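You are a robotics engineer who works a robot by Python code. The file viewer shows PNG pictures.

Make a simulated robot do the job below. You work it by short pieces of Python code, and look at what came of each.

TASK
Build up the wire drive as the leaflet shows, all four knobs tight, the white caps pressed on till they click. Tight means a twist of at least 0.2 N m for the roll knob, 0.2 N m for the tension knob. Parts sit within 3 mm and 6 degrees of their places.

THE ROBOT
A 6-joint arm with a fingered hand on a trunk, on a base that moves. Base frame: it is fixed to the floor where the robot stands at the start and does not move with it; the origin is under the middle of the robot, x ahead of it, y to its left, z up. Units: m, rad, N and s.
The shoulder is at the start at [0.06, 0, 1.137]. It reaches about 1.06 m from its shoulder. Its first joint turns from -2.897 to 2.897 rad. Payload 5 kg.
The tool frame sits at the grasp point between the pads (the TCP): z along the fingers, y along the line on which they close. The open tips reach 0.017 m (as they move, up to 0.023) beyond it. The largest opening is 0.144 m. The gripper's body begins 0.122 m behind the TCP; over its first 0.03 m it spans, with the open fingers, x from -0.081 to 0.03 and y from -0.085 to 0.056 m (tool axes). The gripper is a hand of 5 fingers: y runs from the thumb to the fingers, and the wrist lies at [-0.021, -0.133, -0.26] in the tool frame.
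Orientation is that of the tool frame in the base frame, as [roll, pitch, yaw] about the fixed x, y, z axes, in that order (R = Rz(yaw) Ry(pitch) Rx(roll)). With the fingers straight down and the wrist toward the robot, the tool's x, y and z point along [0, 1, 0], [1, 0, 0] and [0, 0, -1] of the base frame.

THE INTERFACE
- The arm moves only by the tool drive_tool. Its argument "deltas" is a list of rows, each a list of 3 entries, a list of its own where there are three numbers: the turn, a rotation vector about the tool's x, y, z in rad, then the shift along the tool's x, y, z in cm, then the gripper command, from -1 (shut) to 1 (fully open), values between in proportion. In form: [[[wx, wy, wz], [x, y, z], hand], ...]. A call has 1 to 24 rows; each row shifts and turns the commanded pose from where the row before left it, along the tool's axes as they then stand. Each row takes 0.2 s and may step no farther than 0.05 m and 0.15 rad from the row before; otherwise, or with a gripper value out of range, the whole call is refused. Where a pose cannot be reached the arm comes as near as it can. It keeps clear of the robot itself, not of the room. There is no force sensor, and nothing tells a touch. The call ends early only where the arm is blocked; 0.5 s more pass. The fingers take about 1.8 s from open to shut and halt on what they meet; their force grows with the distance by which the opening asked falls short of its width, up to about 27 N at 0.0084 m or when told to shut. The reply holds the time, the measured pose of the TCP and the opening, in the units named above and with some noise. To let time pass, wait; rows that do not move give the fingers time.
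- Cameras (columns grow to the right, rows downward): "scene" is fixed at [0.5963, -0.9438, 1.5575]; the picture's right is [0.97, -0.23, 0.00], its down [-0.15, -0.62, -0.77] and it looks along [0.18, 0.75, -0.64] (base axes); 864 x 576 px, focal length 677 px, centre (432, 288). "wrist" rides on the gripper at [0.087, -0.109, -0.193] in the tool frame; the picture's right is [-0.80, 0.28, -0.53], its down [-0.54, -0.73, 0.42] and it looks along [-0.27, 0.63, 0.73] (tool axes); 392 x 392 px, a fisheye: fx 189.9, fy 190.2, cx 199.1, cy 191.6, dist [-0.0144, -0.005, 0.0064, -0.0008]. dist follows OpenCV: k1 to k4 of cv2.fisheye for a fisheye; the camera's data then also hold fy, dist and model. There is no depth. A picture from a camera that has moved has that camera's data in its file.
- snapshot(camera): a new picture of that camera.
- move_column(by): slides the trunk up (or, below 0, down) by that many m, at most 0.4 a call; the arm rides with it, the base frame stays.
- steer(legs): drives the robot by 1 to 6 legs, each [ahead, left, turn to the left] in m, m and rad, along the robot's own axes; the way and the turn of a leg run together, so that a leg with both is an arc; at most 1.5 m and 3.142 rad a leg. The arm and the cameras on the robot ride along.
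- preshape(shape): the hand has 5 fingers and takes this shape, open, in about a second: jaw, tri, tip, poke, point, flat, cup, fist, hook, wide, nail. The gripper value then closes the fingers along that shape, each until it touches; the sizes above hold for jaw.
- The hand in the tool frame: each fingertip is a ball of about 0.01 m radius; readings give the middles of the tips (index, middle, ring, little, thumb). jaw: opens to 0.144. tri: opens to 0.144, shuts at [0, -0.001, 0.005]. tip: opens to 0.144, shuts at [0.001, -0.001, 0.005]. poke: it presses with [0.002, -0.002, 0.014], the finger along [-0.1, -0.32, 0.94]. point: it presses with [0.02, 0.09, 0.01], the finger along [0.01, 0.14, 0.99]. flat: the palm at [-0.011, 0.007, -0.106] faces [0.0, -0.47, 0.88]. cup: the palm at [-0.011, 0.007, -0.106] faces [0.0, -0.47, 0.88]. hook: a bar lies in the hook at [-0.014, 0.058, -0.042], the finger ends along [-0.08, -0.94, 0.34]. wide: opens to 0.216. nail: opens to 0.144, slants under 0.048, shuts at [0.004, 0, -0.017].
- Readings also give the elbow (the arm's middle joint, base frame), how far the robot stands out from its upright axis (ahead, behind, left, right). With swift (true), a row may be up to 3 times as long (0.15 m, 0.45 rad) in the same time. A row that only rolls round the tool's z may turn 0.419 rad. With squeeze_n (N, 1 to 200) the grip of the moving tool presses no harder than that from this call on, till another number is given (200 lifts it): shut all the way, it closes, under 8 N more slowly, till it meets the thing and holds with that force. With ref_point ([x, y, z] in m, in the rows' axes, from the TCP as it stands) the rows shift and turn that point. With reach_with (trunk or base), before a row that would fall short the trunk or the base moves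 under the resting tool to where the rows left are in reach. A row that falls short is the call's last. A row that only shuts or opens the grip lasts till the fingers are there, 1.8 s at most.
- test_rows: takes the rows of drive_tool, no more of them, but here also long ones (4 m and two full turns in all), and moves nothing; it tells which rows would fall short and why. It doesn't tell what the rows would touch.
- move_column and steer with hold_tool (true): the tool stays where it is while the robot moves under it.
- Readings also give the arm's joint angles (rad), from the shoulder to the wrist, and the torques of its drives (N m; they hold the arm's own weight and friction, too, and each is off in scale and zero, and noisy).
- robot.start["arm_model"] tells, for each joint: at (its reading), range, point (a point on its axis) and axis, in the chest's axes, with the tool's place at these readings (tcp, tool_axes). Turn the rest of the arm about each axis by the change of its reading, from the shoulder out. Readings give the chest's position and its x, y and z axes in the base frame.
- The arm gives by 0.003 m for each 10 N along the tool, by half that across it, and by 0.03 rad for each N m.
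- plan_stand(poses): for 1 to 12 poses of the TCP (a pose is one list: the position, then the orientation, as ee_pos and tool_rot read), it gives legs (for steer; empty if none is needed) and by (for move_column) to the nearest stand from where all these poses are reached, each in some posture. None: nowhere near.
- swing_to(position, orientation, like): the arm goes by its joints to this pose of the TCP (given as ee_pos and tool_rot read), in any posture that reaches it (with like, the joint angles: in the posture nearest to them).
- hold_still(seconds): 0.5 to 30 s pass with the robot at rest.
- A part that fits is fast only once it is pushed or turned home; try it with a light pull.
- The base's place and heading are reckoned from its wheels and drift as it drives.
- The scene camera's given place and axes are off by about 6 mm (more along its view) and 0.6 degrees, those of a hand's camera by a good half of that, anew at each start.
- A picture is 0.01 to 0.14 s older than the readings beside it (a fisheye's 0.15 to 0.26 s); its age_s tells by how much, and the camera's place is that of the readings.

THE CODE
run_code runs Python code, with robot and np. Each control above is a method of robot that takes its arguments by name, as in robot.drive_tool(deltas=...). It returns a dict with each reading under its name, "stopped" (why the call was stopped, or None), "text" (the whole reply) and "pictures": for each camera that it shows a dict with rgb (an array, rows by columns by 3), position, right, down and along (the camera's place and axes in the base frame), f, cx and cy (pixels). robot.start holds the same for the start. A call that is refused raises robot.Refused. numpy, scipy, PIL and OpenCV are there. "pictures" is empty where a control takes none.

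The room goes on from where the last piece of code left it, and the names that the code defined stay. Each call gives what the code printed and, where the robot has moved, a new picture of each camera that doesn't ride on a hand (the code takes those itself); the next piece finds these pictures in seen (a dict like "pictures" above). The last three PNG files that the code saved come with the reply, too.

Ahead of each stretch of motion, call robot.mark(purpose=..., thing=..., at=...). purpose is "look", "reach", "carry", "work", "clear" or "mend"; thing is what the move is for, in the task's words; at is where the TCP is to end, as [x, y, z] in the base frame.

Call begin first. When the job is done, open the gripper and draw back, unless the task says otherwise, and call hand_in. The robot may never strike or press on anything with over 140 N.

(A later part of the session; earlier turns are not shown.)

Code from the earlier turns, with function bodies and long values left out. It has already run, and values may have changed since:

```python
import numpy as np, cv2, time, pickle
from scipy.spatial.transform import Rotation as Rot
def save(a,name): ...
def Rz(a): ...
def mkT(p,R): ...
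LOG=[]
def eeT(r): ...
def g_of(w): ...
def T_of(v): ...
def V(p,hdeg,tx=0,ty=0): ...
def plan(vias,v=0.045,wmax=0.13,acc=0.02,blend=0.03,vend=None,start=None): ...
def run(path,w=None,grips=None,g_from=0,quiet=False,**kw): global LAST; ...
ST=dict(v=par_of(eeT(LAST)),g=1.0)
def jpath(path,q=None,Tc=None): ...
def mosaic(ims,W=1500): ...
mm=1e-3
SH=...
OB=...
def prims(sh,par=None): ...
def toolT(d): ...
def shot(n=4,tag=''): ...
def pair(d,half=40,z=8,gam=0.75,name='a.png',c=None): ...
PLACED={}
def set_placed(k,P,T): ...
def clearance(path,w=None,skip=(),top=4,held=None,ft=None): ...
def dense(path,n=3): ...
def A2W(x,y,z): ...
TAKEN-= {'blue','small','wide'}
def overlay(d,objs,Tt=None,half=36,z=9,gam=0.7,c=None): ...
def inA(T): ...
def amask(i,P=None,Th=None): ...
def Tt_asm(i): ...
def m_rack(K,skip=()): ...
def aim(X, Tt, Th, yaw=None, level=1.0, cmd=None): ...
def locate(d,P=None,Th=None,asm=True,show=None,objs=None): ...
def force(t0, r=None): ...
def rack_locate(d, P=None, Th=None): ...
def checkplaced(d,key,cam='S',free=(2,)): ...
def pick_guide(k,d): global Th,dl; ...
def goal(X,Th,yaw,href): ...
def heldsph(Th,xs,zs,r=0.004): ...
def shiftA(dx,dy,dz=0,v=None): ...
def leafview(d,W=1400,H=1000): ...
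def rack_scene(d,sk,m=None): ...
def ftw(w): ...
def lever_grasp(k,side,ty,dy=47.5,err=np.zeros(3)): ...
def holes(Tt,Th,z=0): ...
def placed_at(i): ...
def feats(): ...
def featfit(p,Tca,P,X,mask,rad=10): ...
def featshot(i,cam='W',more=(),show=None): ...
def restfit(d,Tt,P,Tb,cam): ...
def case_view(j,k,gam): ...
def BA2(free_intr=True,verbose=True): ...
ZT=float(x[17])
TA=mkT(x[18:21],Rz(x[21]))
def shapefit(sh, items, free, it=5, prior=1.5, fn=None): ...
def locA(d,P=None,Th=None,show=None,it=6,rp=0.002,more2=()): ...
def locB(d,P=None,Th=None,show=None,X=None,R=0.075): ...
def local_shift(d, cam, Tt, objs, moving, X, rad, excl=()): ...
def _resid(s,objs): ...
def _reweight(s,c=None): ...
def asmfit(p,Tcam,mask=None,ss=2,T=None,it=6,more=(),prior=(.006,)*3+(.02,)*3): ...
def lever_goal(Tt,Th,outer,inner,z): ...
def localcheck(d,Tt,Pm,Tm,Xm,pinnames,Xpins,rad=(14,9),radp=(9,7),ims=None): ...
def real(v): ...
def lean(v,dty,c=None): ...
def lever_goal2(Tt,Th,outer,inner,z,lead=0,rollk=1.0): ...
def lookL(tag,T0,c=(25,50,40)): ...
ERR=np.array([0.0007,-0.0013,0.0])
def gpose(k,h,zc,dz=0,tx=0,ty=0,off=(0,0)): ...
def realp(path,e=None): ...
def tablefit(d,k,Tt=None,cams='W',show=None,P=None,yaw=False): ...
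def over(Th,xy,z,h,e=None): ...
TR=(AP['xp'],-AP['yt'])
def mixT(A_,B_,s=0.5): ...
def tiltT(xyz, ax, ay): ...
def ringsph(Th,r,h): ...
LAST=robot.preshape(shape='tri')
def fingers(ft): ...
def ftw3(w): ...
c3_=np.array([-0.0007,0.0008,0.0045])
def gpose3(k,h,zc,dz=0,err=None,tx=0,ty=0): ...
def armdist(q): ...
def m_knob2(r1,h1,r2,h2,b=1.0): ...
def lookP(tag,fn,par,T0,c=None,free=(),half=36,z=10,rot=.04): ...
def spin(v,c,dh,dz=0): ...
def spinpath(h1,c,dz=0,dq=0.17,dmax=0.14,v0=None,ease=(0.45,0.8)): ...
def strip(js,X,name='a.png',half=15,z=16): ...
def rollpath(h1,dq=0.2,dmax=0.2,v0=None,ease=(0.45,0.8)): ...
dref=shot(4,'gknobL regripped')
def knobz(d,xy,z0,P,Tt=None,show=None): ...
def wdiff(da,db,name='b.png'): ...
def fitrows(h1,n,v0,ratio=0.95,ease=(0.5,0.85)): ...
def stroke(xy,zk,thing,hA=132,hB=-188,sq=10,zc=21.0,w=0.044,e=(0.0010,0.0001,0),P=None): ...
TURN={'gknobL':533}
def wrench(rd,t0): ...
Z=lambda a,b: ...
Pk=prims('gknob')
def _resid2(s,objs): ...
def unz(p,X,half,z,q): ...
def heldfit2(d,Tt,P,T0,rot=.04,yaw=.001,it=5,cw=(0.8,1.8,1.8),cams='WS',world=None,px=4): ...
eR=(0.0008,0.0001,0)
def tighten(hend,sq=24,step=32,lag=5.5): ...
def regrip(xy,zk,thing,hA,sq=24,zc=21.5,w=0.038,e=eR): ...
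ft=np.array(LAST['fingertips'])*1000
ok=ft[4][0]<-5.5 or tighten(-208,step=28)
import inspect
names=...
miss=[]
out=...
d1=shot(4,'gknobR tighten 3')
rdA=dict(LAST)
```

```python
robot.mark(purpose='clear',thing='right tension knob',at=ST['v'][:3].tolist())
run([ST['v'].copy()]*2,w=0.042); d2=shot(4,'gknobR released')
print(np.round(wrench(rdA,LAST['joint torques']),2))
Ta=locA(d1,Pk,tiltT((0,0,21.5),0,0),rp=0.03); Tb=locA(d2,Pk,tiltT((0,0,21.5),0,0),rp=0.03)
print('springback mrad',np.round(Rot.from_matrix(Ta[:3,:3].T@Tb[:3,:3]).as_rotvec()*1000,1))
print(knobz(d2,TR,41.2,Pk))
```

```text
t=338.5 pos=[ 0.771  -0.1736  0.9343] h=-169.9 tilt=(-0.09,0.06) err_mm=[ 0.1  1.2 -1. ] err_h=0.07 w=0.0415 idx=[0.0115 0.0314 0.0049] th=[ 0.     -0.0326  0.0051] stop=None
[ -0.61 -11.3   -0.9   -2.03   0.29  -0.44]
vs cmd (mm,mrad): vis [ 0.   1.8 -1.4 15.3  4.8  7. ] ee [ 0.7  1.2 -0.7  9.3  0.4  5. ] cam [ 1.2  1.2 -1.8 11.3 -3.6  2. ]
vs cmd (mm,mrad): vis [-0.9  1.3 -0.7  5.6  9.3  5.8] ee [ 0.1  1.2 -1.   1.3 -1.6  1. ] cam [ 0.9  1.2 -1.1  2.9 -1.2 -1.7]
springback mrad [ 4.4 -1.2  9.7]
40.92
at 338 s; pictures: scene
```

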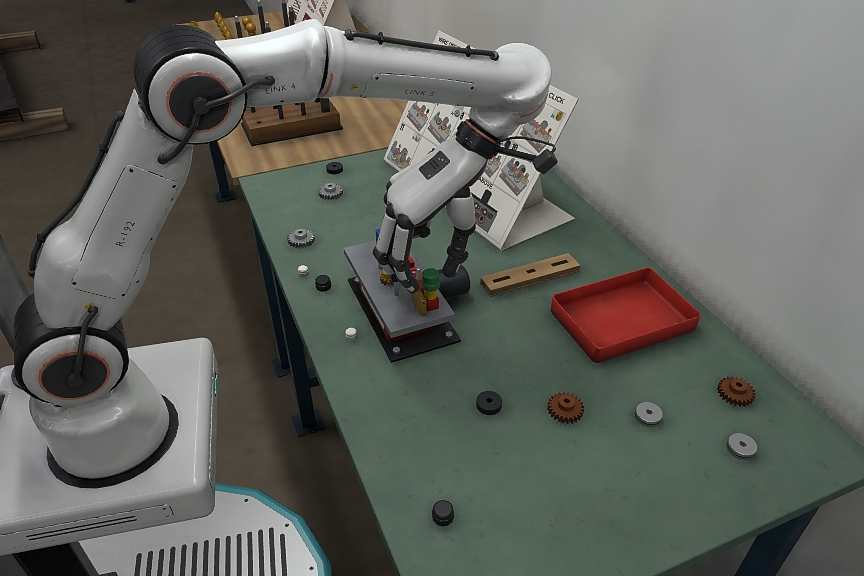

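```python
for j,d in enumerate(LOG):
    if 'gknob' in d['tag']:
        rd=d['rd']; Te=eeT(rd); T0=T_of(d['cmd'])
        rv=Rot.from_matrix(T0[:3,:3].T@Te[:3,:3]).as_rotvec()*1000
        print(j,d['tag'],'h %.0f'%np.degrees(d['cmd'][3]),np.round(rd['joint torques'],2),'rot',np.round(rv,1),'pos',np.round(T0[:3,:3].T@(Te[:3,3]-T0[:3,3])*1000,1),'th',np.round(np.array(rd['fingertips'])[4]*1000,1))
```

```text
77 over gknobL h 45 [ -2.32 -20.25  -0.28 -14.21   0.28  -1.6    0.25] rot [0.6 3.  3.2] pos [1.4 2.2 0.1] th [  0.2 -82.1   2.9]
78 around gknobL h 45 [ -2.18 -21.46  -0.29 -12.31   0.26  -1.39   0.26] rot [0.6 3.  3.2] pos [-0.2  2.3  0.1] th [ -0.9 -26.1   3.3]
79 gknobL gripped h 45 [ -2.33 -20.49  -0.25 -12.39   0.25  -1.43   0.23] rot [0.6 3.  3.2] pos [-0.2  2.2 -0.1] th [  0.4 -23.4   4. ]
80 gknobL over stud h 35 [ -2.03 -16.6   -0.34 -14.98   0.27  -1.67   0.34] rot [-3.1 -2.1  3.6] pos [-0.3  0.4 -0.5] th [  0.5 -19.6   3.4]
81 gknobL on stud h 35 [ -1.35 -17.16  -0.18 -13.95  -0.12  -1.23   0.16] rot [2.  0.  4.8] pos [0.2 0.  0. ] th [  0.5 -19.6   3.4]
82 gknobL on stud 2 h 35 [ -2.19 -12.98  -0.16 -11.56  -0.39  -1.2    0.19] rot [-0.   2.   3.9] pos [ 0.1  1.7 -3.3] th [  0.5 -19.6   3.4]
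83 gknobL turned 100 h -65 [ -1.85 -20.08  -0.32  -8.49  -1.19   0.59   0.11] rot [3.  4.1 3.4] pos [ 1.3 -0.5 -3.4] th [  0.5 -19.6   3.4]
84 gknobL turned 220 h -185 [ -2.82 -27.13  -0.27  -9.14   1.13   1.73   0.11] rot [1.9 8.1 2. ] pos [-0.6 -0.9 -3. ] th [ -0.7 -19.8   4.5]
85 gknobL pulled h -185 [ -1.96 -34.87  -0.16 -14.21   1.48   3.05   0.38] rot [ 2.8  2.1 -2. ] pos [-1.  -1.1  3.4] th [ -0.7 -19.8   4.5]
86 gknobL regrip open h 128 [ -1.77 -26.4   -0.28 -11.41   1.91   1.87   0.22] rot [-2.6  1.   4.6] pos [-0.4  0.3 -0. ] th [ -0.1 -33.3   4.1]
87 gknobL regripped h 128 [ -2.17 -26.99  -0.25 -13.17   2.32   1.95   0.17] rot [-2.6  3.   4.6] pos [ 0.1 -0.4  1.2] th [ -0.1 -21.2   3.6]
88 gknobL turned 323 h 25 [  1.28 -17.87  -0.26 -15.94  -1.57  -2.01  -0.12] rot [-2.6  9.   5.1] pos [2.4 0.6 1.3] th [  0.8 -20.2   4. ]
89 gknobL turned 428 h -80 [ -1.77 -26.59  -0.14  -9.65  -1.7    2.25  -0.13] rot [ 3.6 14.   3.5] pos [ 3.4 -2.3  0.3] th [  2.9 -19.6   3.8]
90 gknobL turned 533 h -185 [ -3.89 -31.3   -0.24 -11.39   2.23   2.73   0.09] rot [4.6 7.  3.9] pos [ 1.1 -0.4  0.1] th [ -1.  -21.3   3.6]
91 gknobL turned 853 h -188 [ -2.55 -31.22  -0.11 -11.67   1.7    2.43   0.16] rot [0.6 4.  8.6] pos [-0.6 -0.2  0.8] th [ -1.3 -21.7   4. ]
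92 gknobL turned 1173 h -188 [ -3.1  -31.03  -0.26 -12.03   1.83   2.75   0.23] rot [-2.6  5.   5.6] pos [-0.9  0.1  0.5] th [ -0.9 -21.8   3.6]
93 gknobL turned 1493 h -188 [ -4.15 -30.38  -0.23 -10.15   2.1    3.36   0.33] rot [-0.6 15.   7.6] pos [ 0.2 -0.4 -0.2] th [ -1.3 -22.    4.3]
94 gknobL turned 1813 h -188 [ -4.72 -29.36  -0.08 -11.44   2.76   2.26  -0.04] rot [-4.6  5.   9.6] pos [ 1.5 -0.5 -0.2] th [  2.3 -22.2   4. ]
95 gknobL tighten 1 h -160 [ -2.63 -30.34  -0.28  -9.75   0.81   2.1    0.48] rot [ 1.6  3.  -5.7] pos [-0.4  0.   0.5] th [ -7.7 -20.1   3.4]
96 gknobL let go h -160 [ -2.16 -30.31  -0.16 -10.7    0.06   1.38   0.25] rot [-0.6  1.   2.3] pos [-0.5 -0.1  0.4] th [ -0.4 -32.2   3.9]
97 over gknobR h 20 [ -1.74 -41.04  -0.21 -15.53   0.28  -1.54   0.29] rot [2.6 1.  2.9] pos [-0.2  0.6  1.1] th [  0.1 -29.5   4.2]
98 around gknobR h 20 [ -2.64 -41.71  -0.26 -15.12   0.32  -1.67   0.32] rot [-3.6  2.   3.9] pos [-0.4  1.   0.7] th [ -0.3 -27.2   3.7]
99 gknobR gripped h 20 [ -2.3  -41.43  -0.26 -15.28   0.24  -1.55   0.31] rot [-3.6  2.   3.9] pos [-0.3  1.1  0.5] th [  0.1 -20.3   3.8]
100 gknobR over stud h 35 [ -2.02 -15.33  -0.12 -14.76   1.02  -0.56   0.31] rot [-0.9  1.2 -0.3] pos [-0.6 -0.   0.4] th [  1.5 -21.1   4.4]
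101 gknobR on stud h 35 [ -1.81 -14.33  -0.24 -12.09   0.68  -0.22   0.17] rot [ 0.1  0.2 -0.3] pos [-0.4  0.4 -0.7] th [  1.5 -21.1   4.4]
102 gknobR turned 223 h -188 [ -4.21 -26.42  -0.15  -8.47   1.13   2.31   0.19] rot [3.6 6.  2.6] pos [ 0.2 -2.2 -1.5] th [ -0.1 -20.8   3.9]
103 gknobR turned 548 h -205 [ -3.44 -27.    -0.25 -11.2    1.4    2.37   0.11] rot [0.6 7.  3.9] pos [-1.4  0.3 -0.7] th [ -1.8 -23.2   3.5]
104 gknobR turned 873 h -205 [ -3.59 -28.79  -0.32 -11.31   1.98   3.19   0.14] rot [0.4 8.  5.9] pos [0.8 0.  2. ] th [ -1.2 -21.9   4.4]
105 gknobR turned 1198 h -205 [ -3.93 -29.48  -0.2  -10.8    2.36   3.15   0.17] rot [ 1.6 10.   6.9] pos [ 0.1 -0.3  0.6] th [  0.5 -23.2   3.9]
106 gknobR tighten h -208 [ -2.78 -27.98  -0.27 -10.07   1.5    2.88   0.37] rot [-1.6  6.   0.5] pos [-1.6 -1.1  0.3] th [ -1.8 -21.2   3.9]
107 gknobR tighten 2 h -153 [ -1.97 -29.24  -0.18  -9.92  -0.27   2.05   0.46] rot [-2.6  5.  -3.6] pos [ 0.1 -1.7  1.3] th [ -6.1 -20.    2.8]
108 gknobR tighten 3 h -170 [ -1.39 -28.78  -0.28  -8.7    0.03   2.29   0.63] rot [ 0.4  5.  -9.3] pos [-1.1 -0.9  0.7] th [ -6.5 -18.4   2.7]
109 gknobR released h -170 [ -2.1  -27.66  -0.23 -10.67  -0.31   1.36   0.24] rot [-1.6  1.  -1.3] pos [-1.2 -0.3  1. ] th [  0.  -32.6   5.1]
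at 338 s; pictures: none, as the robot has not moved
```

```python
set_placed('gknobR',prims('gknob'),mkT([TR[0]*mm,TR[1]*mm,0.0412],np.eye(3)))
for j,d in enumerate(LOG[:77]):
    rd=d['rd']; ft=np.array(rd['fingertips'])*1000
    print(j,d['tag'],'h %.0f'%np.degrees(d['cmd'][3]),'zT %.1f'%((rd['ee_pos'][2]-ZT)*1000),'i',np.round(ft[0]),'t',np.round(ft[4]))
```

```text
Traceback (most recent call last):
  File "code200", line 4, in <module>
    print(j,d['tag'],'h %.0f'%np.degrees(d['cmd'][3]),'zT %.1f'%((rd['ee_pos'][2]-ZT)*1000),'i',np.round(ft[0]),'t',np.round(ft[4]))
                                         ~^^^^^^^
KeyError: 'cmd'
at 338 s; pictures: none, as the robot has not moved
```

```python
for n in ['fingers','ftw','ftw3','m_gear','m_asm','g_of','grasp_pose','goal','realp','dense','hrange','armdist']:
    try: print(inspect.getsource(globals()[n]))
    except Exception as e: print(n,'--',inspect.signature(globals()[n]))
print({k:(v[0].__name__,np.round(v[1],2).tolist()) for k,v in SH.items()})
print({k:(v[0],round(v[1],4),round(v[2],4),round(v[3],3)) for k,v in OB.items()})
print(inA(TA@PLACED['pin'][1]), TAKEN)
```

```text
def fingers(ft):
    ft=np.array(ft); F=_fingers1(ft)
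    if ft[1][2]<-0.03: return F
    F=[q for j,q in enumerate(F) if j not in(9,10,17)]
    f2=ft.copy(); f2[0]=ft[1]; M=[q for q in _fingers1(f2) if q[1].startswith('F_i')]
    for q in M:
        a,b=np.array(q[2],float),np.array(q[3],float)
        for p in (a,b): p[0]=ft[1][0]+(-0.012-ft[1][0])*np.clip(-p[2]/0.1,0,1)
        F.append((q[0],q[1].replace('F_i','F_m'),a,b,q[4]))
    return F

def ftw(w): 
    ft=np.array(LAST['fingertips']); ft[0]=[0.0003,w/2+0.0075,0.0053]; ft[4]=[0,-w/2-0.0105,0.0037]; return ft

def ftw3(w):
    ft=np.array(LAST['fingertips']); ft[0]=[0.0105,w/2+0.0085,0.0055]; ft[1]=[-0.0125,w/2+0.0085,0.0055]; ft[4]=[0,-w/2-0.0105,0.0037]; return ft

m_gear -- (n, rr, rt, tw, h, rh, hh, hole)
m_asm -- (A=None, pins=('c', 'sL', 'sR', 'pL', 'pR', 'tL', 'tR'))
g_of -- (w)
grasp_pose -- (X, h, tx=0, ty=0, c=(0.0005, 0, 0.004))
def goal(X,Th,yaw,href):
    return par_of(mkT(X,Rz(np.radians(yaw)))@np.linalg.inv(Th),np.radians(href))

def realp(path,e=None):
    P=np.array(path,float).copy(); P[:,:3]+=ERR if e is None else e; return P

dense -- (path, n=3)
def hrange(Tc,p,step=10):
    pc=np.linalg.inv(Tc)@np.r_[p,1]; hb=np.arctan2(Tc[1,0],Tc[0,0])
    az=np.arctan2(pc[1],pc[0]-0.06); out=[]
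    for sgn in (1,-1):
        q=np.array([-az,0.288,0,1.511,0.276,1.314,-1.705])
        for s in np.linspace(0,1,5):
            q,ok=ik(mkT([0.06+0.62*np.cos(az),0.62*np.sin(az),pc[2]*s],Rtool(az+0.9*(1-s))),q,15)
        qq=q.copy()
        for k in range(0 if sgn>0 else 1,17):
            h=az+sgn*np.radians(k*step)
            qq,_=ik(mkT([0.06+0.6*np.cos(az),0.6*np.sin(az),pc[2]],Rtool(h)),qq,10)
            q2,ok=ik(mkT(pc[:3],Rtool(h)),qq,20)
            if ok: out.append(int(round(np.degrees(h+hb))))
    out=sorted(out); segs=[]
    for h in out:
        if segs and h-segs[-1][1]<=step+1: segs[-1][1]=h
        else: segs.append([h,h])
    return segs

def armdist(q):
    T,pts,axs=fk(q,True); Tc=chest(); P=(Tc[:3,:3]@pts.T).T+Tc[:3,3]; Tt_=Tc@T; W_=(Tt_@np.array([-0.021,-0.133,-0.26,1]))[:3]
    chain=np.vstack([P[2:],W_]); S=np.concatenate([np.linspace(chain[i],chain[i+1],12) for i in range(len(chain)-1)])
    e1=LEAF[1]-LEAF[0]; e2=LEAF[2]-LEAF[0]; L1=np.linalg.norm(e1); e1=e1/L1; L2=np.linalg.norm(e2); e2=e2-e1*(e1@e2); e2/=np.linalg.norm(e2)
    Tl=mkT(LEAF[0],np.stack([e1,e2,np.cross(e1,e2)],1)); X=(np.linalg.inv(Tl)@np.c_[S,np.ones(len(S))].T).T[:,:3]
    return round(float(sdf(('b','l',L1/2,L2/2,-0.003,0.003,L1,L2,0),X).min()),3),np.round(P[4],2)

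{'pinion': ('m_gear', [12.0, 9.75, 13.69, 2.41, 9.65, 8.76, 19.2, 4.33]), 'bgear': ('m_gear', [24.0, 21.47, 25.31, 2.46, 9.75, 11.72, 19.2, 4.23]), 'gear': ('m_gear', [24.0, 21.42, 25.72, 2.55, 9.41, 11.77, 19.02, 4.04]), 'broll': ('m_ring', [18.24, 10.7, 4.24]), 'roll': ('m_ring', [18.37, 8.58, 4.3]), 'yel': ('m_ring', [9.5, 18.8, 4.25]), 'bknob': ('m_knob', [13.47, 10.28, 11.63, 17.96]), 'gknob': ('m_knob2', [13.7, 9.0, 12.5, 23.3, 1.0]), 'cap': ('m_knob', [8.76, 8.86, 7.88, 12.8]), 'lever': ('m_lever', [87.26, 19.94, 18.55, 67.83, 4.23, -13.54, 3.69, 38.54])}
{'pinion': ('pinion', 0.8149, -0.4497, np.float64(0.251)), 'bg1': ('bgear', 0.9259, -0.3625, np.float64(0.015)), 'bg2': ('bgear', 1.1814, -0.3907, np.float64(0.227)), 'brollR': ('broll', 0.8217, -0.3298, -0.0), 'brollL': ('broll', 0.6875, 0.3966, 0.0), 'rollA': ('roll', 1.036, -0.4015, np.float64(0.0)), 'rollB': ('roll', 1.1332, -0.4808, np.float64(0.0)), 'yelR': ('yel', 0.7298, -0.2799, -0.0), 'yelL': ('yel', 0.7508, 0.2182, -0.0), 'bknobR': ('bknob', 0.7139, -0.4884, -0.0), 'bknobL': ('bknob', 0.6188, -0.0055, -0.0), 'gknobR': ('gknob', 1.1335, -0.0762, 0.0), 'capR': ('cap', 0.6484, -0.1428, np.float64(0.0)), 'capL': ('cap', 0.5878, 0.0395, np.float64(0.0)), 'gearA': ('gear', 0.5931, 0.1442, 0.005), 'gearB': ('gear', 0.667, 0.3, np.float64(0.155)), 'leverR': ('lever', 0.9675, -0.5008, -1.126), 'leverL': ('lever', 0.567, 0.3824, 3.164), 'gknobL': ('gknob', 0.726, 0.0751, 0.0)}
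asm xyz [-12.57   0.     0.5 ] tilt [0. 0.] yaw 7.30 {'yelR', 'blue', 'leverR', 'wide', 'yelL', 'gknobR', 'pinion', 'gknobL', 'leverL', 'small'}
at 338 s; pictures: none, as the robot has not moved
```

```python
for j,d in enumerate(LOG[:77]):
    if 'cmd' not in d: continue
    rd=d['rd']; ft=np.array(rd['fingertips'])*1000
    print(j,d['tag'],'h%.0f'%np.degrees(d['cmd'][3]),'z%.1f'%((rd['ee_pos'][2]-ZT)*1000),'i',np.round(ft[0]).astype(int),'t',np.round(ft[4]).astype(int))
```

```text
3 after column h-0 z184.6 i [ 0 77  6] t [  0 -83   4]
4 over pinion h10 z76.5 i [ 0 35  7] t [  0 -36   5]
5 around pinion h10 z22.2 i [ 0 32  6] t [  0 -33   4]
6 pinion gripped h10 z16.9 i [ 0 16  5] t [  0 -21   3]
7 pinion over pin h10 z129.5 i [ 1 15  5] t [  1 -18   3]
8 pinion at pin h10 z108.7 i [ 1 15  5] t [  1 -18   3]
9 pinion started h10 z98.1 i [ 1 15  5] t [  1 -19   3]
10 pinion seated h10 z87.4 i [ 1 15  5] t [  1 -19   3]
11 pinion released h10 z86.6 i [-1 29  6] t [  0 -28   5]
12 over blue h10 z68.2 i [ 0 34  6] t [  0 -34   4]
13 around blue h10 z43.9 i [ 0 34  6] t [  0 -34   4]
14 blue gripped h10 z44.0 i [ 1 25  6] t [  0 -30   4]
15 blue lifted h10 z83.6 i [ 0 26  6] t [  0 -30   4]
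16 blue over slot h99 z114.0 i [ 0 26  6] t [  0 -30   4]
17 blue at slot h100 z105.6 i [ 0 26  6] t [  0 -30   4]
18 blue started h100 z102.4 i [ 0 26  6] t [  0 -30   4]
19 blue seated h100 z97.5 i [ 0 26  5] t [  0 -30   4]
20 blue released h100 z95.9 i [ 0 34  7] t [  0 -36   4]
21 over small h10 z71.3 i [ 0 24  6] t [  0 -26   4]
22 small lifted h10 z78.2 i [ 1 18  6] t [  0 -21   4]
23 small over slot h100 z118.6 i [ 1 18  6] t [  0 -21   4]
24 small at slot h100 z106.5 i [ 1 18  6] t [  0 -21   4]
25 small started h100 z100.6 i [ 1 18  6] t [  0 -21   4]
26 small seated h100 z96.1 i [ 1 18  6] t [  0 -21   4]
27 over wide h10 z69.1 i [ 0 34  5] t [  0 -35   6]
28 wide lifted h10 z78.3 i [ 0 29  5] t [  0 -26   4]
29 wide over slot h101 z107.0 i [ 0 28  4] t [  0 -26   4]
30 wide started h101 z101.3 i [ 0 28  4] t [  0 -26   4]
31 wide seated h101 z95.3 i [ 0 28  4] t [  0 -26   4]
32 over leverR h25 z46.2 i [ 0 27  6] t [  0 -28   5]
33 leverR gripped h25 z16.4 i [ 2 15  6] t [  0 -20   4]
34 leverR over stud h8 z136.4 i [ 3 15  6] t [  0 -20   4]
35 leverR at stud h7 z134.7 i [ 3 15  6] t [  2 -20   4]
36 leverR on stud h9 z105.1 i [ 3 16  6] t [  1 -19   3]
37 leverR on pivot h11 z96.9 i [ 2 15  6] t [  1 -19   3]
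38 leverR seated h11 z86.3 i [ 2 16  6] t [  1 -19   3]
39 over leverL h91 z45.8 i [ 0 27  6] t [ -1 -29   4]
40 leverL gripped h91 z13.8 i [ 0 22  7] t [  0 -22   6]
41 leverL over stud h9 z130.5 i [ 1 18  6] t [  0 -18   4]
42 leverL at stud h8 z131.9 i [ 1 18  6] t [  0 -18   4]
43 leverL on stud h9 z108.9 i [ 1 16  6] t [ -1 -19   5]
44 leverL levelled h9 z84.7 i [ 2 16  6] t [  0 -19   3]
45 leverL on plate h9 z84.9 i [ 0 20  5] t [  1 -24   4]
46 leverL slid h9 z85.4 i [ 1 25  5] t [  0 -26   4]
47 leverL regripped h10 z86.9 i [ 2 15  6] t [  0 -20   4]
48 leverL over stud 2 h7 z137.1 i [ 3 17  6] t [  0 -20   4]
49 leverL at stud 2 h9 z135.4 i [ 3 17  6] t [  0 -20   4]
50 leverL probe h9 z129.5 i [ 3 17  6] t [  0 -20   4]
51 leverL at stud 3 h7 z138.5 i [ 3 17  6] t [  1 -19   4]
52 leverL at stud 4 h9 z136.6 i [ 3 17  6] t [  1 -19   4]
53 leverL probe 2 h9 z130.3 i [ 3 17  6] t [  1 -19   4]
54 leverL over pivot h9 z114.0 i [ 3 15  6] t [ -1 -19   4]
55 leverL unloaded h9 z120.6 i [ 3 15  6] t [  0 -20   4]
56 leverL at step h10 z120.4 i [ 3 15  6] t [  0 -20   4]
57 leverL at step 2 h10 z118.6 i [ 3 15  6] t [  0 -20   4]
58 leverL at step 3 h10 z118.9 i [ 3 15  6] t [  2 -20   4]
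59 leverL at step 4 h10 z115.4 i [ 3 15  6] t [  1 -20   4]
60 leverL on shank h10 z105.3 i [ 3 15  6] t [  1 -20   4]
61 leverL hand turned back h10 z104.5 i [ 3 15  6] t [  1 -20   4]
62 leverL at pivot h9 z101.3 i [ 1 15  6] t [  1 -20   4]
63 leverL at pivot 2 h9 z97.5 i [ 1 15  6] t [  1 -20   4]
64 leverL on pivot h9 z94.5 i [ 1 15  6] t [  0 -20   5]
65 leverL released h9 z91.7 i [ 0 23  6] t [  0 -26   4]
66 over yelL h10 z52.1 i [ 0 28  5] t [  0 -29   4]
67 yelL gripped h10 z15.4 i [ 3 16  6] t [  0 -18   4]
68 yelL over stud h10 z136.4 i [ 3 16  6] t [  1 -18   4]
69 yelL on thread h10 z130.8 i [ 3 16  6] t [  0 -17   4]
70 yelL past step h10 z120.5 i [ 3 16  6] t [  0 -19   4]
71 over yelR h10 z51.0 i [ 0 29  6] t [  0 -29   4]
72 yelR gripped h10 z15.1 i [ 2 17  5] t [  0 -19   4]
73 yelR over stud h10 z137.6 i [ 0 14  5] t [  0 -19   4]
74 yelR on thread h10 z130.1 i [ 0 14  5] t [  0 -19   4]
75 yelR past step h10 z120.3 i [ 0 14  5] t [  0 -19   4]
76 yelR released h10 z119.9 i [ 1 28  6] t [  0 -27   4]
at 338 s; pictures: none, as the robot has not moved
```

```python
for q in fingers(LOG[7]['rd']['fingertips']): print(q[0],q[1],np.round(np.array(q[2])*1000,1),np.round(np.array(q[3])*1000,1),np.round(q[4]*1000,1))
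ims=[]
for j in (5,6,7,10):
    a,b,_,_=pair(LOG[j],half=30,z=6,name=None); ims.append(np.vstack([a,b]))
save(np.hstack(ims),'a.png')
```

```text
k F_t0 [  0.9 -16.5   1.8] [  0.9 -23.3  -8.1] 10.2
k F_t1 [  0.9 -24.5  -9.7] [  0.9 -33.6 -22.8] 11.9
k F_t2 [  0.9 -33.6 -22.8] [  1.9 -39.  -52.4] 12.2
k F_t3 [  1.9 -39.  -57.4] [   3.  -40. -100.] 15.5
k F_tn [  0.9 -19.5  11.3] [  0.9 -30.3  -3.1] 2.5
k F_in [ 1.5 18.3 10.5] [ 1.5 26.3 -0.8] 2.0
k F_i0 [ 1.5 14.3  3.5] [  2.5  26.5 -14.8] 8.5
k F_i1 [  2.5  26.5 -14.8] [  4.5  42.  -38.1] 9.5
k F_i2 [  4.5  42.  -38.1] [  12.   55. -100.] 10.5
k F_c [-14.  50. -43.] [-14.   8. -46.] 10.5
k F_c [-14.   8. -46.] [-12.1  -3.9 -83.6] 9.5
k F_c [-37.  40. -47.] [-37.   4. -55.] 10.5
k F_c [-37.   4. -55.] [-35.6  -6.2 -92.6] 9.5
k F_c [-58.  28. -60.] [-56.   4. -63.] 10.5
k F_c [-56.   4. -63.] [-53.8  -7.8 -99.7] 9.5
k F_c [-58.  28. -60.] [ -57.   30. -110.] 11.0
k F_c [-37.  40. -47.] [ -35.   44. -110.] 11.0
k F_c [-14.  50. -43.] [ -13.   53. -110.] 11.0
at 338 s; pictures: a.png
```

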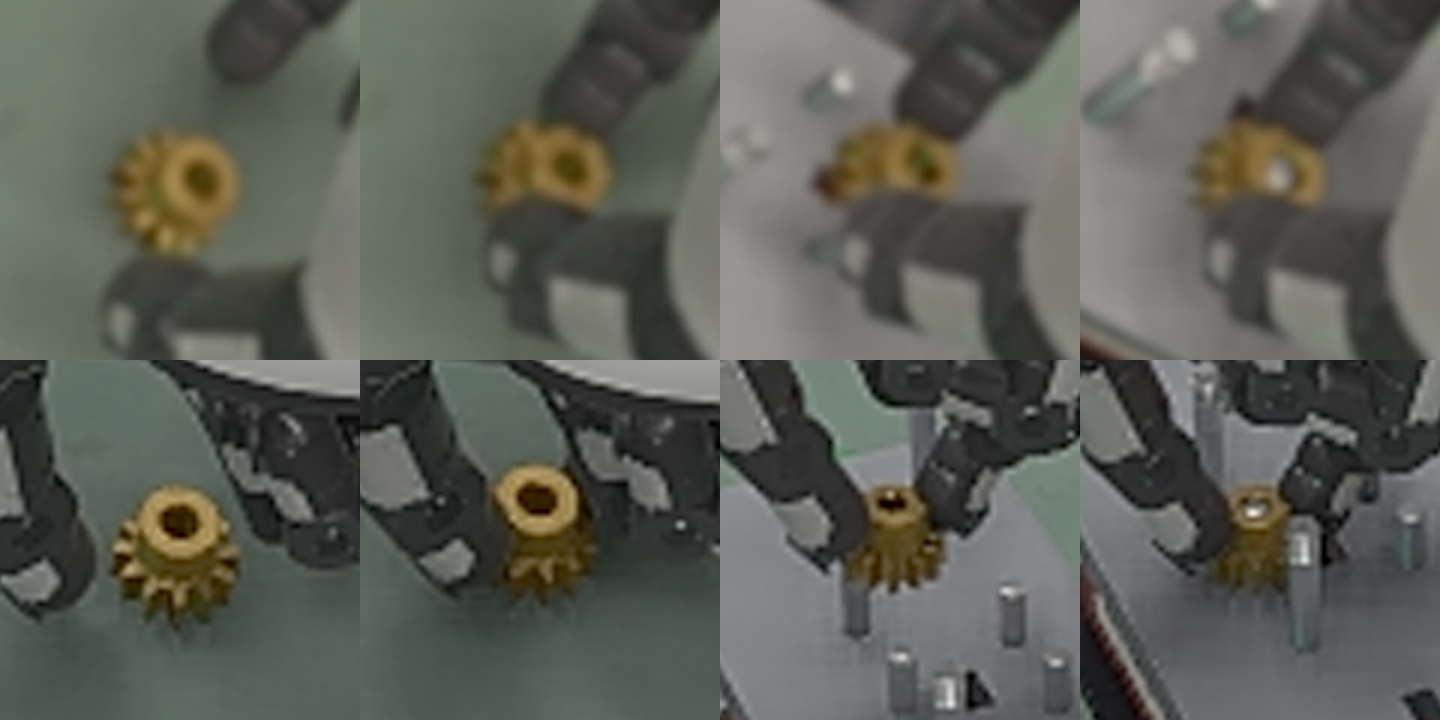

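```python
ims=[]
for j in (109,106,97,96,77):
    for cam in 'SW':
        try:
            if cam=='W' and 'Tw' not in LOG[j]: continue
            x,v=checkplaced(LOG[j],'pin',cam,free=(0,1,5)); print(j,cam,x[:2],'dyaw %.1f'%np.degrees(x[2]/1000)); 
            if j in(109,97): ims.append(v.show(4))
        except Exception as e: print(j,cam,e)
save(mosaic(ims),'a.png')
print(c3_,ERR)
print([ (q[1],np.round(np.array(q[2:],float)*1000,1).tolist()) for q in prims('gear')[:4]])
Pg=prims('gear')
for y in (36.31,-36.31):
  for h in (0,5,10,15,20):
    out=[]
    for w in (0.0155,0.022):
        v=V(A2W(-12.63,y,0.5+23.5),h); out.append(clearance([v],ft=ftw3(w),top=2))
    print(y,h,out)
```

```text
109 S [-0.09 -0.53] dyaw 0.3
109 W [ 0.66 -1.27] dyaw 1.1
106 S [ 0.05 -0.1 ] dyaw 1.4
97 S [ 0.01 -0.05] dyaw 1.6
96 S [-0.09 -0.11] dyaw 1.9
96 W [ 0.96 -0.2 ] dyaw 5.2
77 S [0.01 0.  ] dyaw 1.9
77 W [-0.   -0.14] dyaw 0.9
[-0.0007  0.0008  0.0045] [ 0.0007 -0.0013  0.    ]
Traceback (most recent call last):
  File "code204", line 11, in <module>
    print([ (q[1],np.round(np.array(q[2:],float)*1000,1).tolist()) for q in prims('gear')[:4]])
                           ~~~~~~~~^^^^^^^^^^^^^
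ValueError: setting an array element with a sequence. The requested array has an inhomogeneous shape after 1 dimensions. The detected shape was (6,) + inhomogeneous part.
at 338 s; pictures: a.png
```

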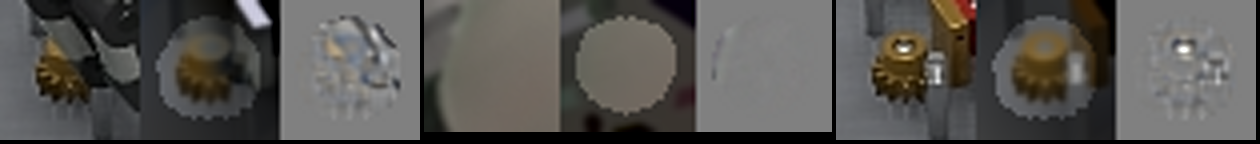

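```python
P_,T_=PLACED['pin']; set_placed('pin',P_,T_@mkT([0,0,0],Rz(np.radians(1.6))))
Pg=prims('gear'); print(Pg[:4])
for y in (36.31,-36.31):
  for h in (0,5,10,15,20):
    out=[]
    for w in (0.0155,0.022):
        v=V(A2W(-12.63,y,0.5+23.5),h); out.append(clearance([v],ft=ftw3(w),top=2))
    print(y,h,out)
print(np.round(np.array(LOG[99]['rd']['fingertips'])*1000,1), LOG[99]['rd'].keys())
```

```text
[('c', 'body', 0, 0, 0, 0.009414143208071176, 0.021416566521521962), ('c', 'hub', 0, 0, 0.009414143208071176, 0.01901963470600786, 0.011766563827481433, [(0, 0, 0.004043101530471484)]), ('b', '*body', np.float64(0.02219126860836083), np.float64(0.0), 0, 0.009414143208071176, 0.0035494041736777397, 0.0030649358891948544, 0.0), ('b', '*body', np.float64(0.024840672782038574), np.float64(0.0), 0, 0.009414143208071176, 0.0017494041736777425, 0.001915584930746784, 0.0)]
36.31 0 [[('_levLlpin', -3.2, 'F_i1', 0), ('smallg', 0.0, 'F_m0', 0)], [('_levLlpin', -4.4, 'F_i1', 0), ('levLlev', -2.3, 'F_in', 0)]]
36.31 5 [[('_levLlpin', -0.8, 'F_i1', 0), ('levLlev', 1.3, 'F_in', 0)], [('_levLlpin', -1.9, 'F_i1', 0), ('levLlev', -1.8, 'F_in', 0)]]
36.31 10 [[('_levLlpin', 1.7, 'F_m1', 0), ('_sL', 2.1, 'F_t0', 0)], [('levLlev', -1.0, 'F_in', 0), ('_levLlpin', 0.8, 'F_m1', 0)]]
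36.31 15 [[('_levLlpin', -0.9, 'F_m1', 0), ('levLlev', 1.2, 'F_mn', 0)], [('_levLlpin', -2.0, 'F_m1', 0), ('levLlev', -1.9, 'F_mn', 0)]]
36.31 20 [[('_levLlpin', -3.2, 'F_m1', 0), ('levLlev', 0.4, 'F_mn', 0)], [('_levLlpin', -4.3, 'F_m1', 0), ('levLlev', -2.3, 'F_mn', 0)]]
-36.31 0 [[('gknobRk3', -4.5, 'F_c', 0), ('gknobRk2', -3.5, 'F_c', 0)], [('_levRlpin', -4.6, 'F_i1', 0), ('gknobRk3', -4.5, 'F_c', 0)]]
-36.31 5 [[('gknobRk3', -4.5, 'F_c', 0), ('gknobRk2', -3.5, 'F_c', 0)], [('gknobRk3', -4.5, 'F_c', 0), ('gknobRk2', -3.5, 'F_c', 0)]]
-36.31 10 [[('gknobRk3', -4.5, 'F_c', 0), ('gknobRk2', -3.5, 'F_c', 0)], [('gknobRk3', -4.5, 'F_c', 0), ('gknobRk2', -3.5, 'F_c', 0)]]
-36.31 15 [[('gknobRk3', -3.9, 'F_c', 0), ('gknobRk2', -3.2, 'F_c', 0)], [('gknobRk3', -3.9, 'F_c', 0), ('gknobRk2', -3.2, 'F_c', 0)]]
-36.31 20 [[('_levRlpin', -3.1, 'F_m1', 0), ('gknobRk3', -1.3, 'F_c', 0)], [('_levRlpin', -4.2, 'F_m1', 0), ('levRlev', -2.3, 'F_mn', 0)]]
[[ 12.9  14.5   6.2]
 [-11.8  17.2   4.8]
 [-34.5  -9.6 -86.4]
 [-51.   -9.5 -95.7]
 [  0.1 -20.3   3.8]] dict_keys(['stopped', 'time_s', 'ee_pos', 'tool_rot', 'width', 'shape', 'fingertips', 'joint angles', 'joint torques', 'elbow', "joints allow a turn about the tool's z of", 'trunk travel left (down, up)', 'robot x, y, heading', 'stands out', 'chest position', 'chest axes'])
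at 338 s; pictures: none, as the robot has not moved
```

```python
ftTip=np.array(LOG[7]['rd']['fingertips'])
def ftT(w):
    ft=ftTip.copy(); ft[0]=[0.0003,w/2+0.0075,0.0053]; ft[4]=[0,-w/2-0.0105,0.0037]; return ft
for y in (36.31,-36.31):
  for z in (24,27,30):
    for h in (8,10,12,14):
        v=V(A2W(-12.63,y,z),h); print('tri',y,z,h,[clearance([v],ft=ftw3(w),top=2,skip=('_sL','_sR')) for w in (0.0155,0.022)])
for y in (36.31,-36.31):
  for z in (24,28):
    for h in (-20,-15,33,37,41):
        v=V(A2W(-12.63,y,z),h); print('tip',y,z,h,[clearance([v],ft=ftT(w),top=1,skip=('_sL','_sR')) for w in (0.021,0.028)])
```

```text
tri 36.31 24 8 [[('_levLlpin', 0.8, 'F_i1', 0), ('levLlev', 1.8, 'F_in', 0)], [('levLlev', -1.3, 'F_in', 0), ('_levLlpin', -0.2, 'F_i1', 0)]]
tri 36.31 24 10 [[('_levLlpin', 1.7, 'F_m1', 0), ('levLlev', 2.1, 'F_in', 0)], [('levLlev', -1.0, 'F_in', 0), ('_levLlpin', 0.8, 'F_m1', 0)]]
tri 36.31 24 12 [[('_levLlpin', 0.7, 'F_m1', 0), ('levLlev', 1.7, 'F_mn', 0)], [('levLlev', -1.4, 'F_mn', 0), ('_levLlpin', -0.3, 'F_m1', 0)]]
tri 36.31 24 14 [[('_levLlpin', -0.4, 'F_m1', 0), ('levLlev', 1.4, 'F_mn', 0)], [('levLlev', -1.8, 'F_mn', 0), ('_levLlpin', -1.4, 'F_m1', 0)]]
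tri 36.31 27 8 [[('_levLlpin', 1.8, 'F_i1', 0), ('levLlev', 2.6, 'F_in', 0)], [('_levLlpin', 0.3, 'F_i1', 0), ('levLlev', 0.8, 'F_in', 0)]]
tri 36.31 27 10 [[('_levLlpin', 2.8, 'F_i1', 0), ('levLlev', 2.9, 'F_in', 0)], [('levLlev', 0.9, 'F_in', 0), ('_levLlpin', 1.4, 'F_i1', 0)]]
tri 36.31 27 12 [[('_levLlpin', 2.0, 'F_m1', 0), ('levLlev', 2.6, 'F_mn', 0)], [('_levLlpin', 0.5, 'F_m1', 0), ('levLlev', 0.8, 'F_mn', 0)]]
tri 36.31 27 14 [[('_levLlpin', 1.0, 'F_m1', 0), ('levLlev', 2.3, 'F_mn', 0)], [('_levLlpin', -0.6, 'F_m1', 0), ('levLlev', 0.5, 'F_m0', 0)]]
tri 36.31 30 8 [[('_levLlpin', 2.8, 'F_i1', 0), ('_tsL', 3.0, 'F_t0', 0)], [('_levLlpin', 1.5, 'F_i1', 0), ('levLlev', 2.5, 'F_i0', 0)]]
tri 36.31 30 10 [[('_tsL', 3.0, 'F_t0', 0), ('_levLlpin', 3.7, 'F_i1', 0)], [('_levLlpin', 2.5, 'F_i1', 0), ('levLlev', 2.8, 'F_i0', 0)]]
tri 36.31 30 12 [[('_levLlpin', 3.0, 'F_m1', 0), ('_tsL', 3.0, 'F_t0', 0)], [('_levLlpin', 1.7, 'F_m1', 0), ('levLlev', 2.5, 'F_m0', 0)]]
tri 36.31 30 14 [[('_levLlpin', 2.1, 'F_m1', 0), ('_tsL', 3.0, 'F_t0', 0)], [('_levLlpin', 0.7, 'F_m1', 0), ('levLlev', 2.1, 'F_mn', 0)]]
tri -36.31 24 8 [[('gknobRk3', -4.5, 'F_c', 0), ('gknobRk2', -3.5, 'F_c', 0)], [('gknobRk3', -4.5, 'F_c', 0), ('gknobRk2', -3.5, 'F_c', 0)]]
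tri -36.31 24 10 [[('gknobRk3', -4.5, 'F_c', 0), ('gknobRk2', -3.5, 'F_c', 0)], [('gknobRk3', -4.5, 'F_c', 0), ('gknobRk2', -3.5, 'F_c', 0)]]
tri -36.31 24 12 [[('gknobRk3', -4.5, 'F_c', 0), ('gknobRk2', -3.5, 'F_c', 0)], [('gknobRk3', -4.5, 'F_c', 0), ('gknobRk2', -3.5, 'F_c', 0)]]
tri -36.31 24 14 [[('gknobRk3', -4.2, 'F_c', 0), ('gknobRk2', -3.4, 'F_c', 0)], [('gknobRk3', -4.2, 'F_c', 0), ('gknobRk2', -3.4, 'F_c', 0)]]
tri -36.31 27 8 [[('gknobRk3', -1.5, 'F_c', 0), ('gknobRk2', -0.5, 'F_c', 0)], [('gknobRk3', -1.5, 'F_c', 0), ('gknobRk2', -0.5, 'F_c', 0)]]
tri -36.31 27 10 [[('gknobRk3', -1.5, 'F_c', 0), ('gknobRk2', -0.5, 'F_c', 0)], [('gknobRk3', -1.5, 'F_c', 0), ('gknobRk2', -0.5, 'F_c', 0)]]
tri -36.31 27 12 [[('gknobRk3', -1.5, 'F_c', 0), ('gknobRk2', -0.5, 'F_c', 0)], [('gknobRk3', -1.5, 'F_c', 0), ('gknobRk2', -0.5, 'F_c', 0)]]
tri -36.31 27 14 [[('gknobRk3', -1.3, 'F_c', 0), ('gknobRk2', -0.4, 'F_c', 0)], [('gknobRk3', -1.3, 'F_c', 0), ('gknobRk2', -0.4, 'F_c', 0)]]
tri -36.31 30 8 [[('gknobRk3', 1.5, 'F_c', 0), ('gknobRk2', 2.5, 'F_c', 0)], [('_levRlpin', 1.3, 'F_i1', 0), ('gknobRk3', 1.5, 'F_c', 0)]]
tri -36.31 30 10 [[('gknobRk3', 1.5, 'F_c', 0), ('gknobRk2', 2.5, 'F_c', 0)], [('gknobRk3', 1.5, 'F_c', 0), ('_levRlpin', 2.3, 'F_i1', 0)]]
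tri -36.31 30 12 [[('gknobRk3', 1.5, 'F_c', 0), ('gknobRk2', 2.5, 'F_c', 0)], [('gknobRk3', 1.5, 'F_c', 0), ('_levRlpin', 1.9, 'F_m1', 0)]]
tri -36.31 30 14 [[('gknobRk3', 1.7, 'F_c', 0), ('_levRlpin', 2.2, 'F_m1', 0)], [('_levRlpin', 0.9, 'F_m1', 0), ('gknobRk3', 1.7, 'F_c', 0)]]
tip 36.31 24 -20 [[('levLlev', 2.8, 'F_i0', 0)], [('levLlev', 0.5, 'F_i0', 0)]]
tip 36.31 24 -15 [[('_levLlpin', 1.5, 'F_i1', 0)], [('levLlev', -0.5, 'F_in', 0)]]
tip 36.31 24 33 [[('levLlev', 2.6, 'F_i0', 0)], [('levLlev', -0.3, 'F_in', 0)]]
tip 36.31 24 37 [[('gknobLk2', 0.4, 'F_i2', 0)], [('gknobLk2', -0.1, 'F_i2', 0)]]
tip 36.31 24 41 [[('gknobLk2', -2.0, 'F_i2', 0)], [('gknobLk2', -2.9, 'F_i2', 0)]]
tip 36.31 28 -20 [[('levLlev', 4.7, 'F_in', 0)], [('levLlev', 2.1, 'F_i0', 0)]]
tip 36.31 28 -15 [[('_levLlpin', 2.4, 'F_i1', 0)], [('levLlev', 1.5, 'F_i0', 0)]]
tip 36.31 28 33 [[('gknobLk2', 3.8, 'F_i2', 0)], [('levLlev', 1.8, 'F_i0', 0)]]
tip 36.31 28 37 [[('gknobLk2', 1.1, 'F_i2', 0)], [('gknobLk2', 0.6, 'F_i2', 0)]]
tip 36.31 28 41 [[('gknobLk2', -1.3, 'F_i2', 0)], [('gknobLk2', -2.0, 'F_i2', 0)]]
tip -36.31 24 -20 [[('gknobRk3', -8.5, 'F_c', 0)], [('gknobRk3', -8.5, 'F_c', 0)]]
tip -36.31 24 -15 [[('gknobRk3', -8.1, 'F_c', 0)], [('gknobRk3', -8.1, 'F_c', 0)]]
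tip -36.31 24 33 [[('levRlev', 2.6, 'F_i0', 0)], [('levRlev', -0.3, 'F_in', 0)]]
tip -36.31 24 37 [[('smallg', 2.9, 'F_i1', 0)], [('levRlev', 0.6, 'F_in', 0)]]
tip -36.31 24 41 [[('smallg', 1.4, 'F_i1', 0)], [('smallg', 0.5, 'F_i0', 0)]]
tip -36.31 28 -20 [[('gknobRk3', -4.5, 'F_c', 0)], [('gknobRk3', -4.5, 'F_c', 0)]]
tip -36.31 28 -15 [[('gknobRk3', -4.3, 'F_c', 0)], [('gknobRk3', -4.3, 'F_c', 0)]]
tip -36.31 28 33 [[('levRlev', 4.2, 'F_in', 0)], [('levRlev', 1.8, 'F_i0', 0)]]
tip -36.31 28 37 [[('smallg', 4.7, 'F_i0', 0)], [('levRlev', 2.3, 'F_i0', 0)]]
tip -36.31 28 41 [[('smallg', 3.4, 'F_i0', 0)], [('smallg', 1.8, 'F_i0', 0)]]
at 338 s; pictures: none, as the robot has not moved
```

```python
for j in (5,6,33,40,67,72,78,79,98,99):
    d=LOG[j]; print(j,d['tag'],'cmd %.1f meas %.1f'%((d['cmd'][2]-ZT)*1000,(d['rd']['ee_pos'][2]-ZT)*1000), np.round(np.array(d['rd']['fingertips'])[[0,1,4],2]*1000,1))
v0=ST['v'].copy()
vh=gpose3('gearA',12.3,0.0195,dz=0.028)
vias=[V(v0[:3]+[0,0,0.006],-148),V(v0[:3]+[-0.002,0.004,0.036],-112),V([0.70,-0.06,0.985],-55),V([0.612,0.09,0.945],-5),vh]
path=plan(vias,v=0.048,wmax=0.148)
print(len(path)); J=jpath(path); print(J[:,7].min(), np.round(np.abs(np.diff(J[:,:7],axis=0)).max(0),2)); print(np.round(J[:,:7].min(0),2),np.round(J[:,:7].max(0),2))
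print(clearance(realp(dense(path)),ft=ftw3(0.042),top=5))
print(min(armdist(q[:7])[0] for q in J))
for p in path[::3]: print(np.round(p[:3],3),round(np.degrees(p[3])))
```

```text
5 around pinion cmd 22.1 meas 22.2 [  6.1 -66.9   3.7]
6 pinion gripped cmd 14.6 meas 16.9 [  5.1 -74.3   3.1]
33 leverR gripped cmd 16.0 meas 16.4 [  6.2 -76.2   4.1]
40 leverL gripped cmd 10.7 meas 13.8 [  6.8 -67.2   5.6]
67 yelL gripped cmd 16.8 meas 15.4 [  5.8 -74.7   3.9]
72 yelR gripped cmd 17.3 meas 15.1 [  5.  -69.9   4.2]
78 around gknobL cmd 23.0 meas 22.9 [4.9 5.3 3.3]
79 gknobL gripped cmd 23.0 meas 23.1 [6.2 5.  4. ]
98 around gknobR cmd 21.8 meas 21.1 [6.1 6.3 3.7]
99 gknobR gripped cmd 21.8 meas 21.3 [6.2 4.8 3.8]
24
1.0 [0.06 0.06 0.   0.06 0.05 0.17 0.1 ]
[-1.15 -0.13  0.    1.34 -1.22  0.81  1.22] [-0.24  0.5   0.    2.2  -1.01  2.54  2.14]
[('gknobRk2', 7.0, 'F_t0', 9), ('gknobRk3', 7.7, 'F_t0', 9), ('gknobRk1', 9.3, 'F_t0', 0), ('_ttR', 19.1, 'F_t0', 0), ('wideg', 19.1, 'F_m0', 0)]
0.302
[ 0.771 -0.175  0.936] -167
[ 0.771 -0.174  0.944] -145
[ 0.769 -0.172  0.965] -120
[ 0.748 -0.137  0.975] -94
[ 0.717 -0.088  0.982] -69
[ 0.681 -0.028  0.976] -44
[0.637 0.047 0.956] -19
[0.6   0.123 0.892] 5
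at 338 s; pictures: none, as the robot has not moved
```

```python
robot.mark(purpose='reach',thing='grey gear',at=vh[:3].tolist())
n=len(path); gs=[g_of(0.042)]*12+[g_of(0.036)]*(n-12)
run(path,grips=gs,squeeze_n=14)
d=shot(4,'over gearA'); ims=[]
o=tablefit(d,'gearA',cams='WS',show=ims,yaw=True)
for k,T in o.items(): print(k,'yaw %.2f'%np.degrees(np.arctan2(T[1,0],T[0,0])))
save(mosaic(ims),'a.png'); pair(d,half=50,z=6,name='b.png');
```

```text
t=344.4 pos=[0.5914 0.1456 0.8549] h=12.7 tilt=(0.15,-0.23) err_mm=[-0.1 -0.4 -1.6] err_h=0.37 w=0.0342 idx=[0.0123 0.0281 0.0063] th=[ 0.0004 -0.0287  0.0039] stop=None
gearA W [0.5943 0.1468] moved [1.2 2.6] e 3.4
gearA S [0.5932 0.144 ] moved [ 0.1 -0.2] e 3.7
W yaw -0.32
S yaw 0.24
at 344 s; pictures: scene, a.png, b.png
```

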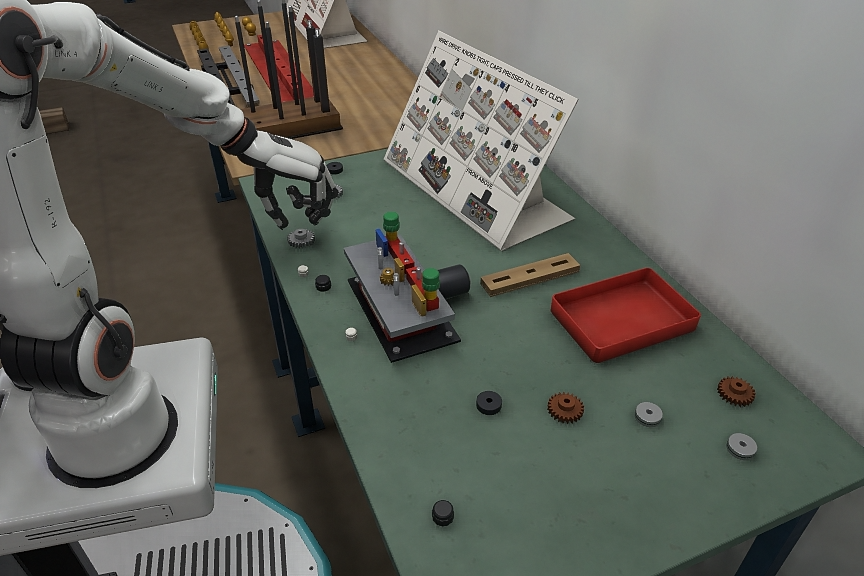

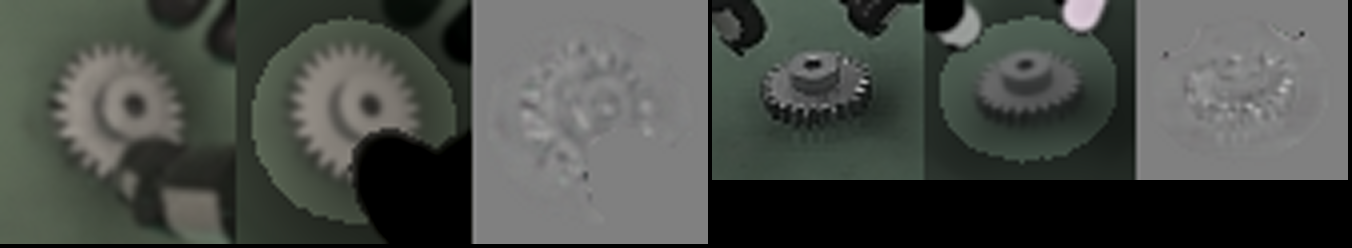

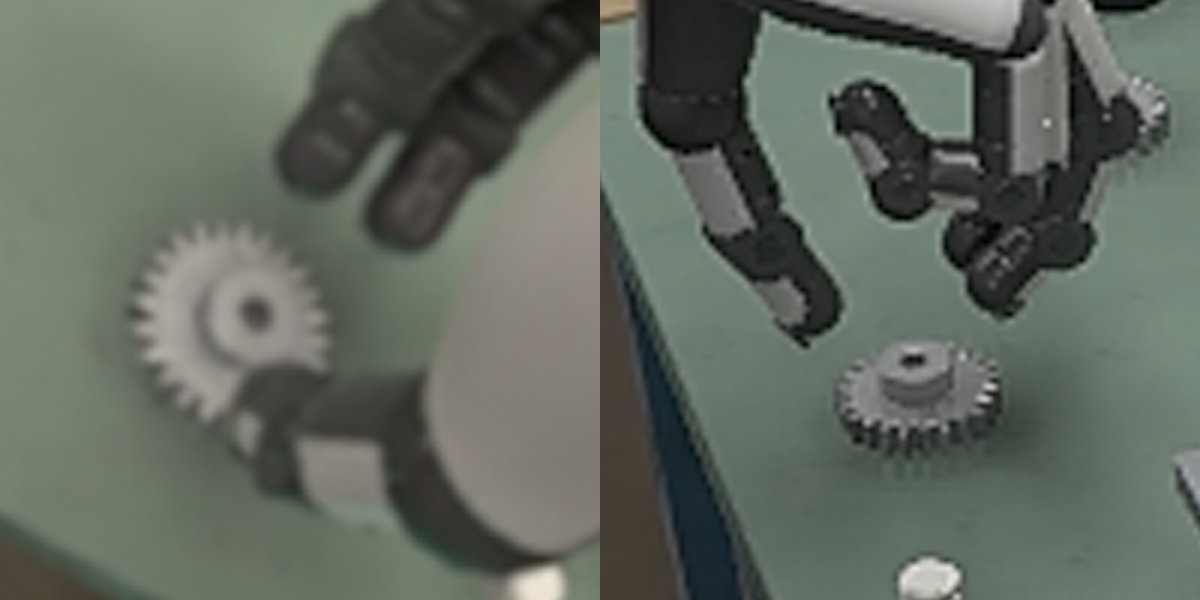

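```python
Te=mkT(eeT(d['rd'])[:3,3],T_of(d['cmd'])[:3,:3]); o=tablefit(d,'gearA',Tt=Te,cams='W',yaw=True)
Tc_=toolT(d); print(np.round(Tc_[:3,3],4),np.round(Te[:3,3],4),np.round(d['cmd'][:3],4))
B=np.linalg.inv(Te)@o['W']; print('gear in tool',np.round(B[:3,3]*1000,1))
ov=overlay(d,[(Pg,o['W']),(fingers(d['rd']['fingertips']),Te)],Te,half=45,z=8,c=o['W'][:3,3]+[0,0,0.025]); save(np.hstack(ov),'a.png')
```

```text
gearA W [0.5927 0.1481] moved [-0.5  4. ] e 3.4
[0.5917 0.1458 0.8555] [0.5914 0.1456 0.8549] [0.5915 0.146  0.8565]
gear in tool [ 2.2  1.8 50.4]
at 344 s; pictures: a.png
```

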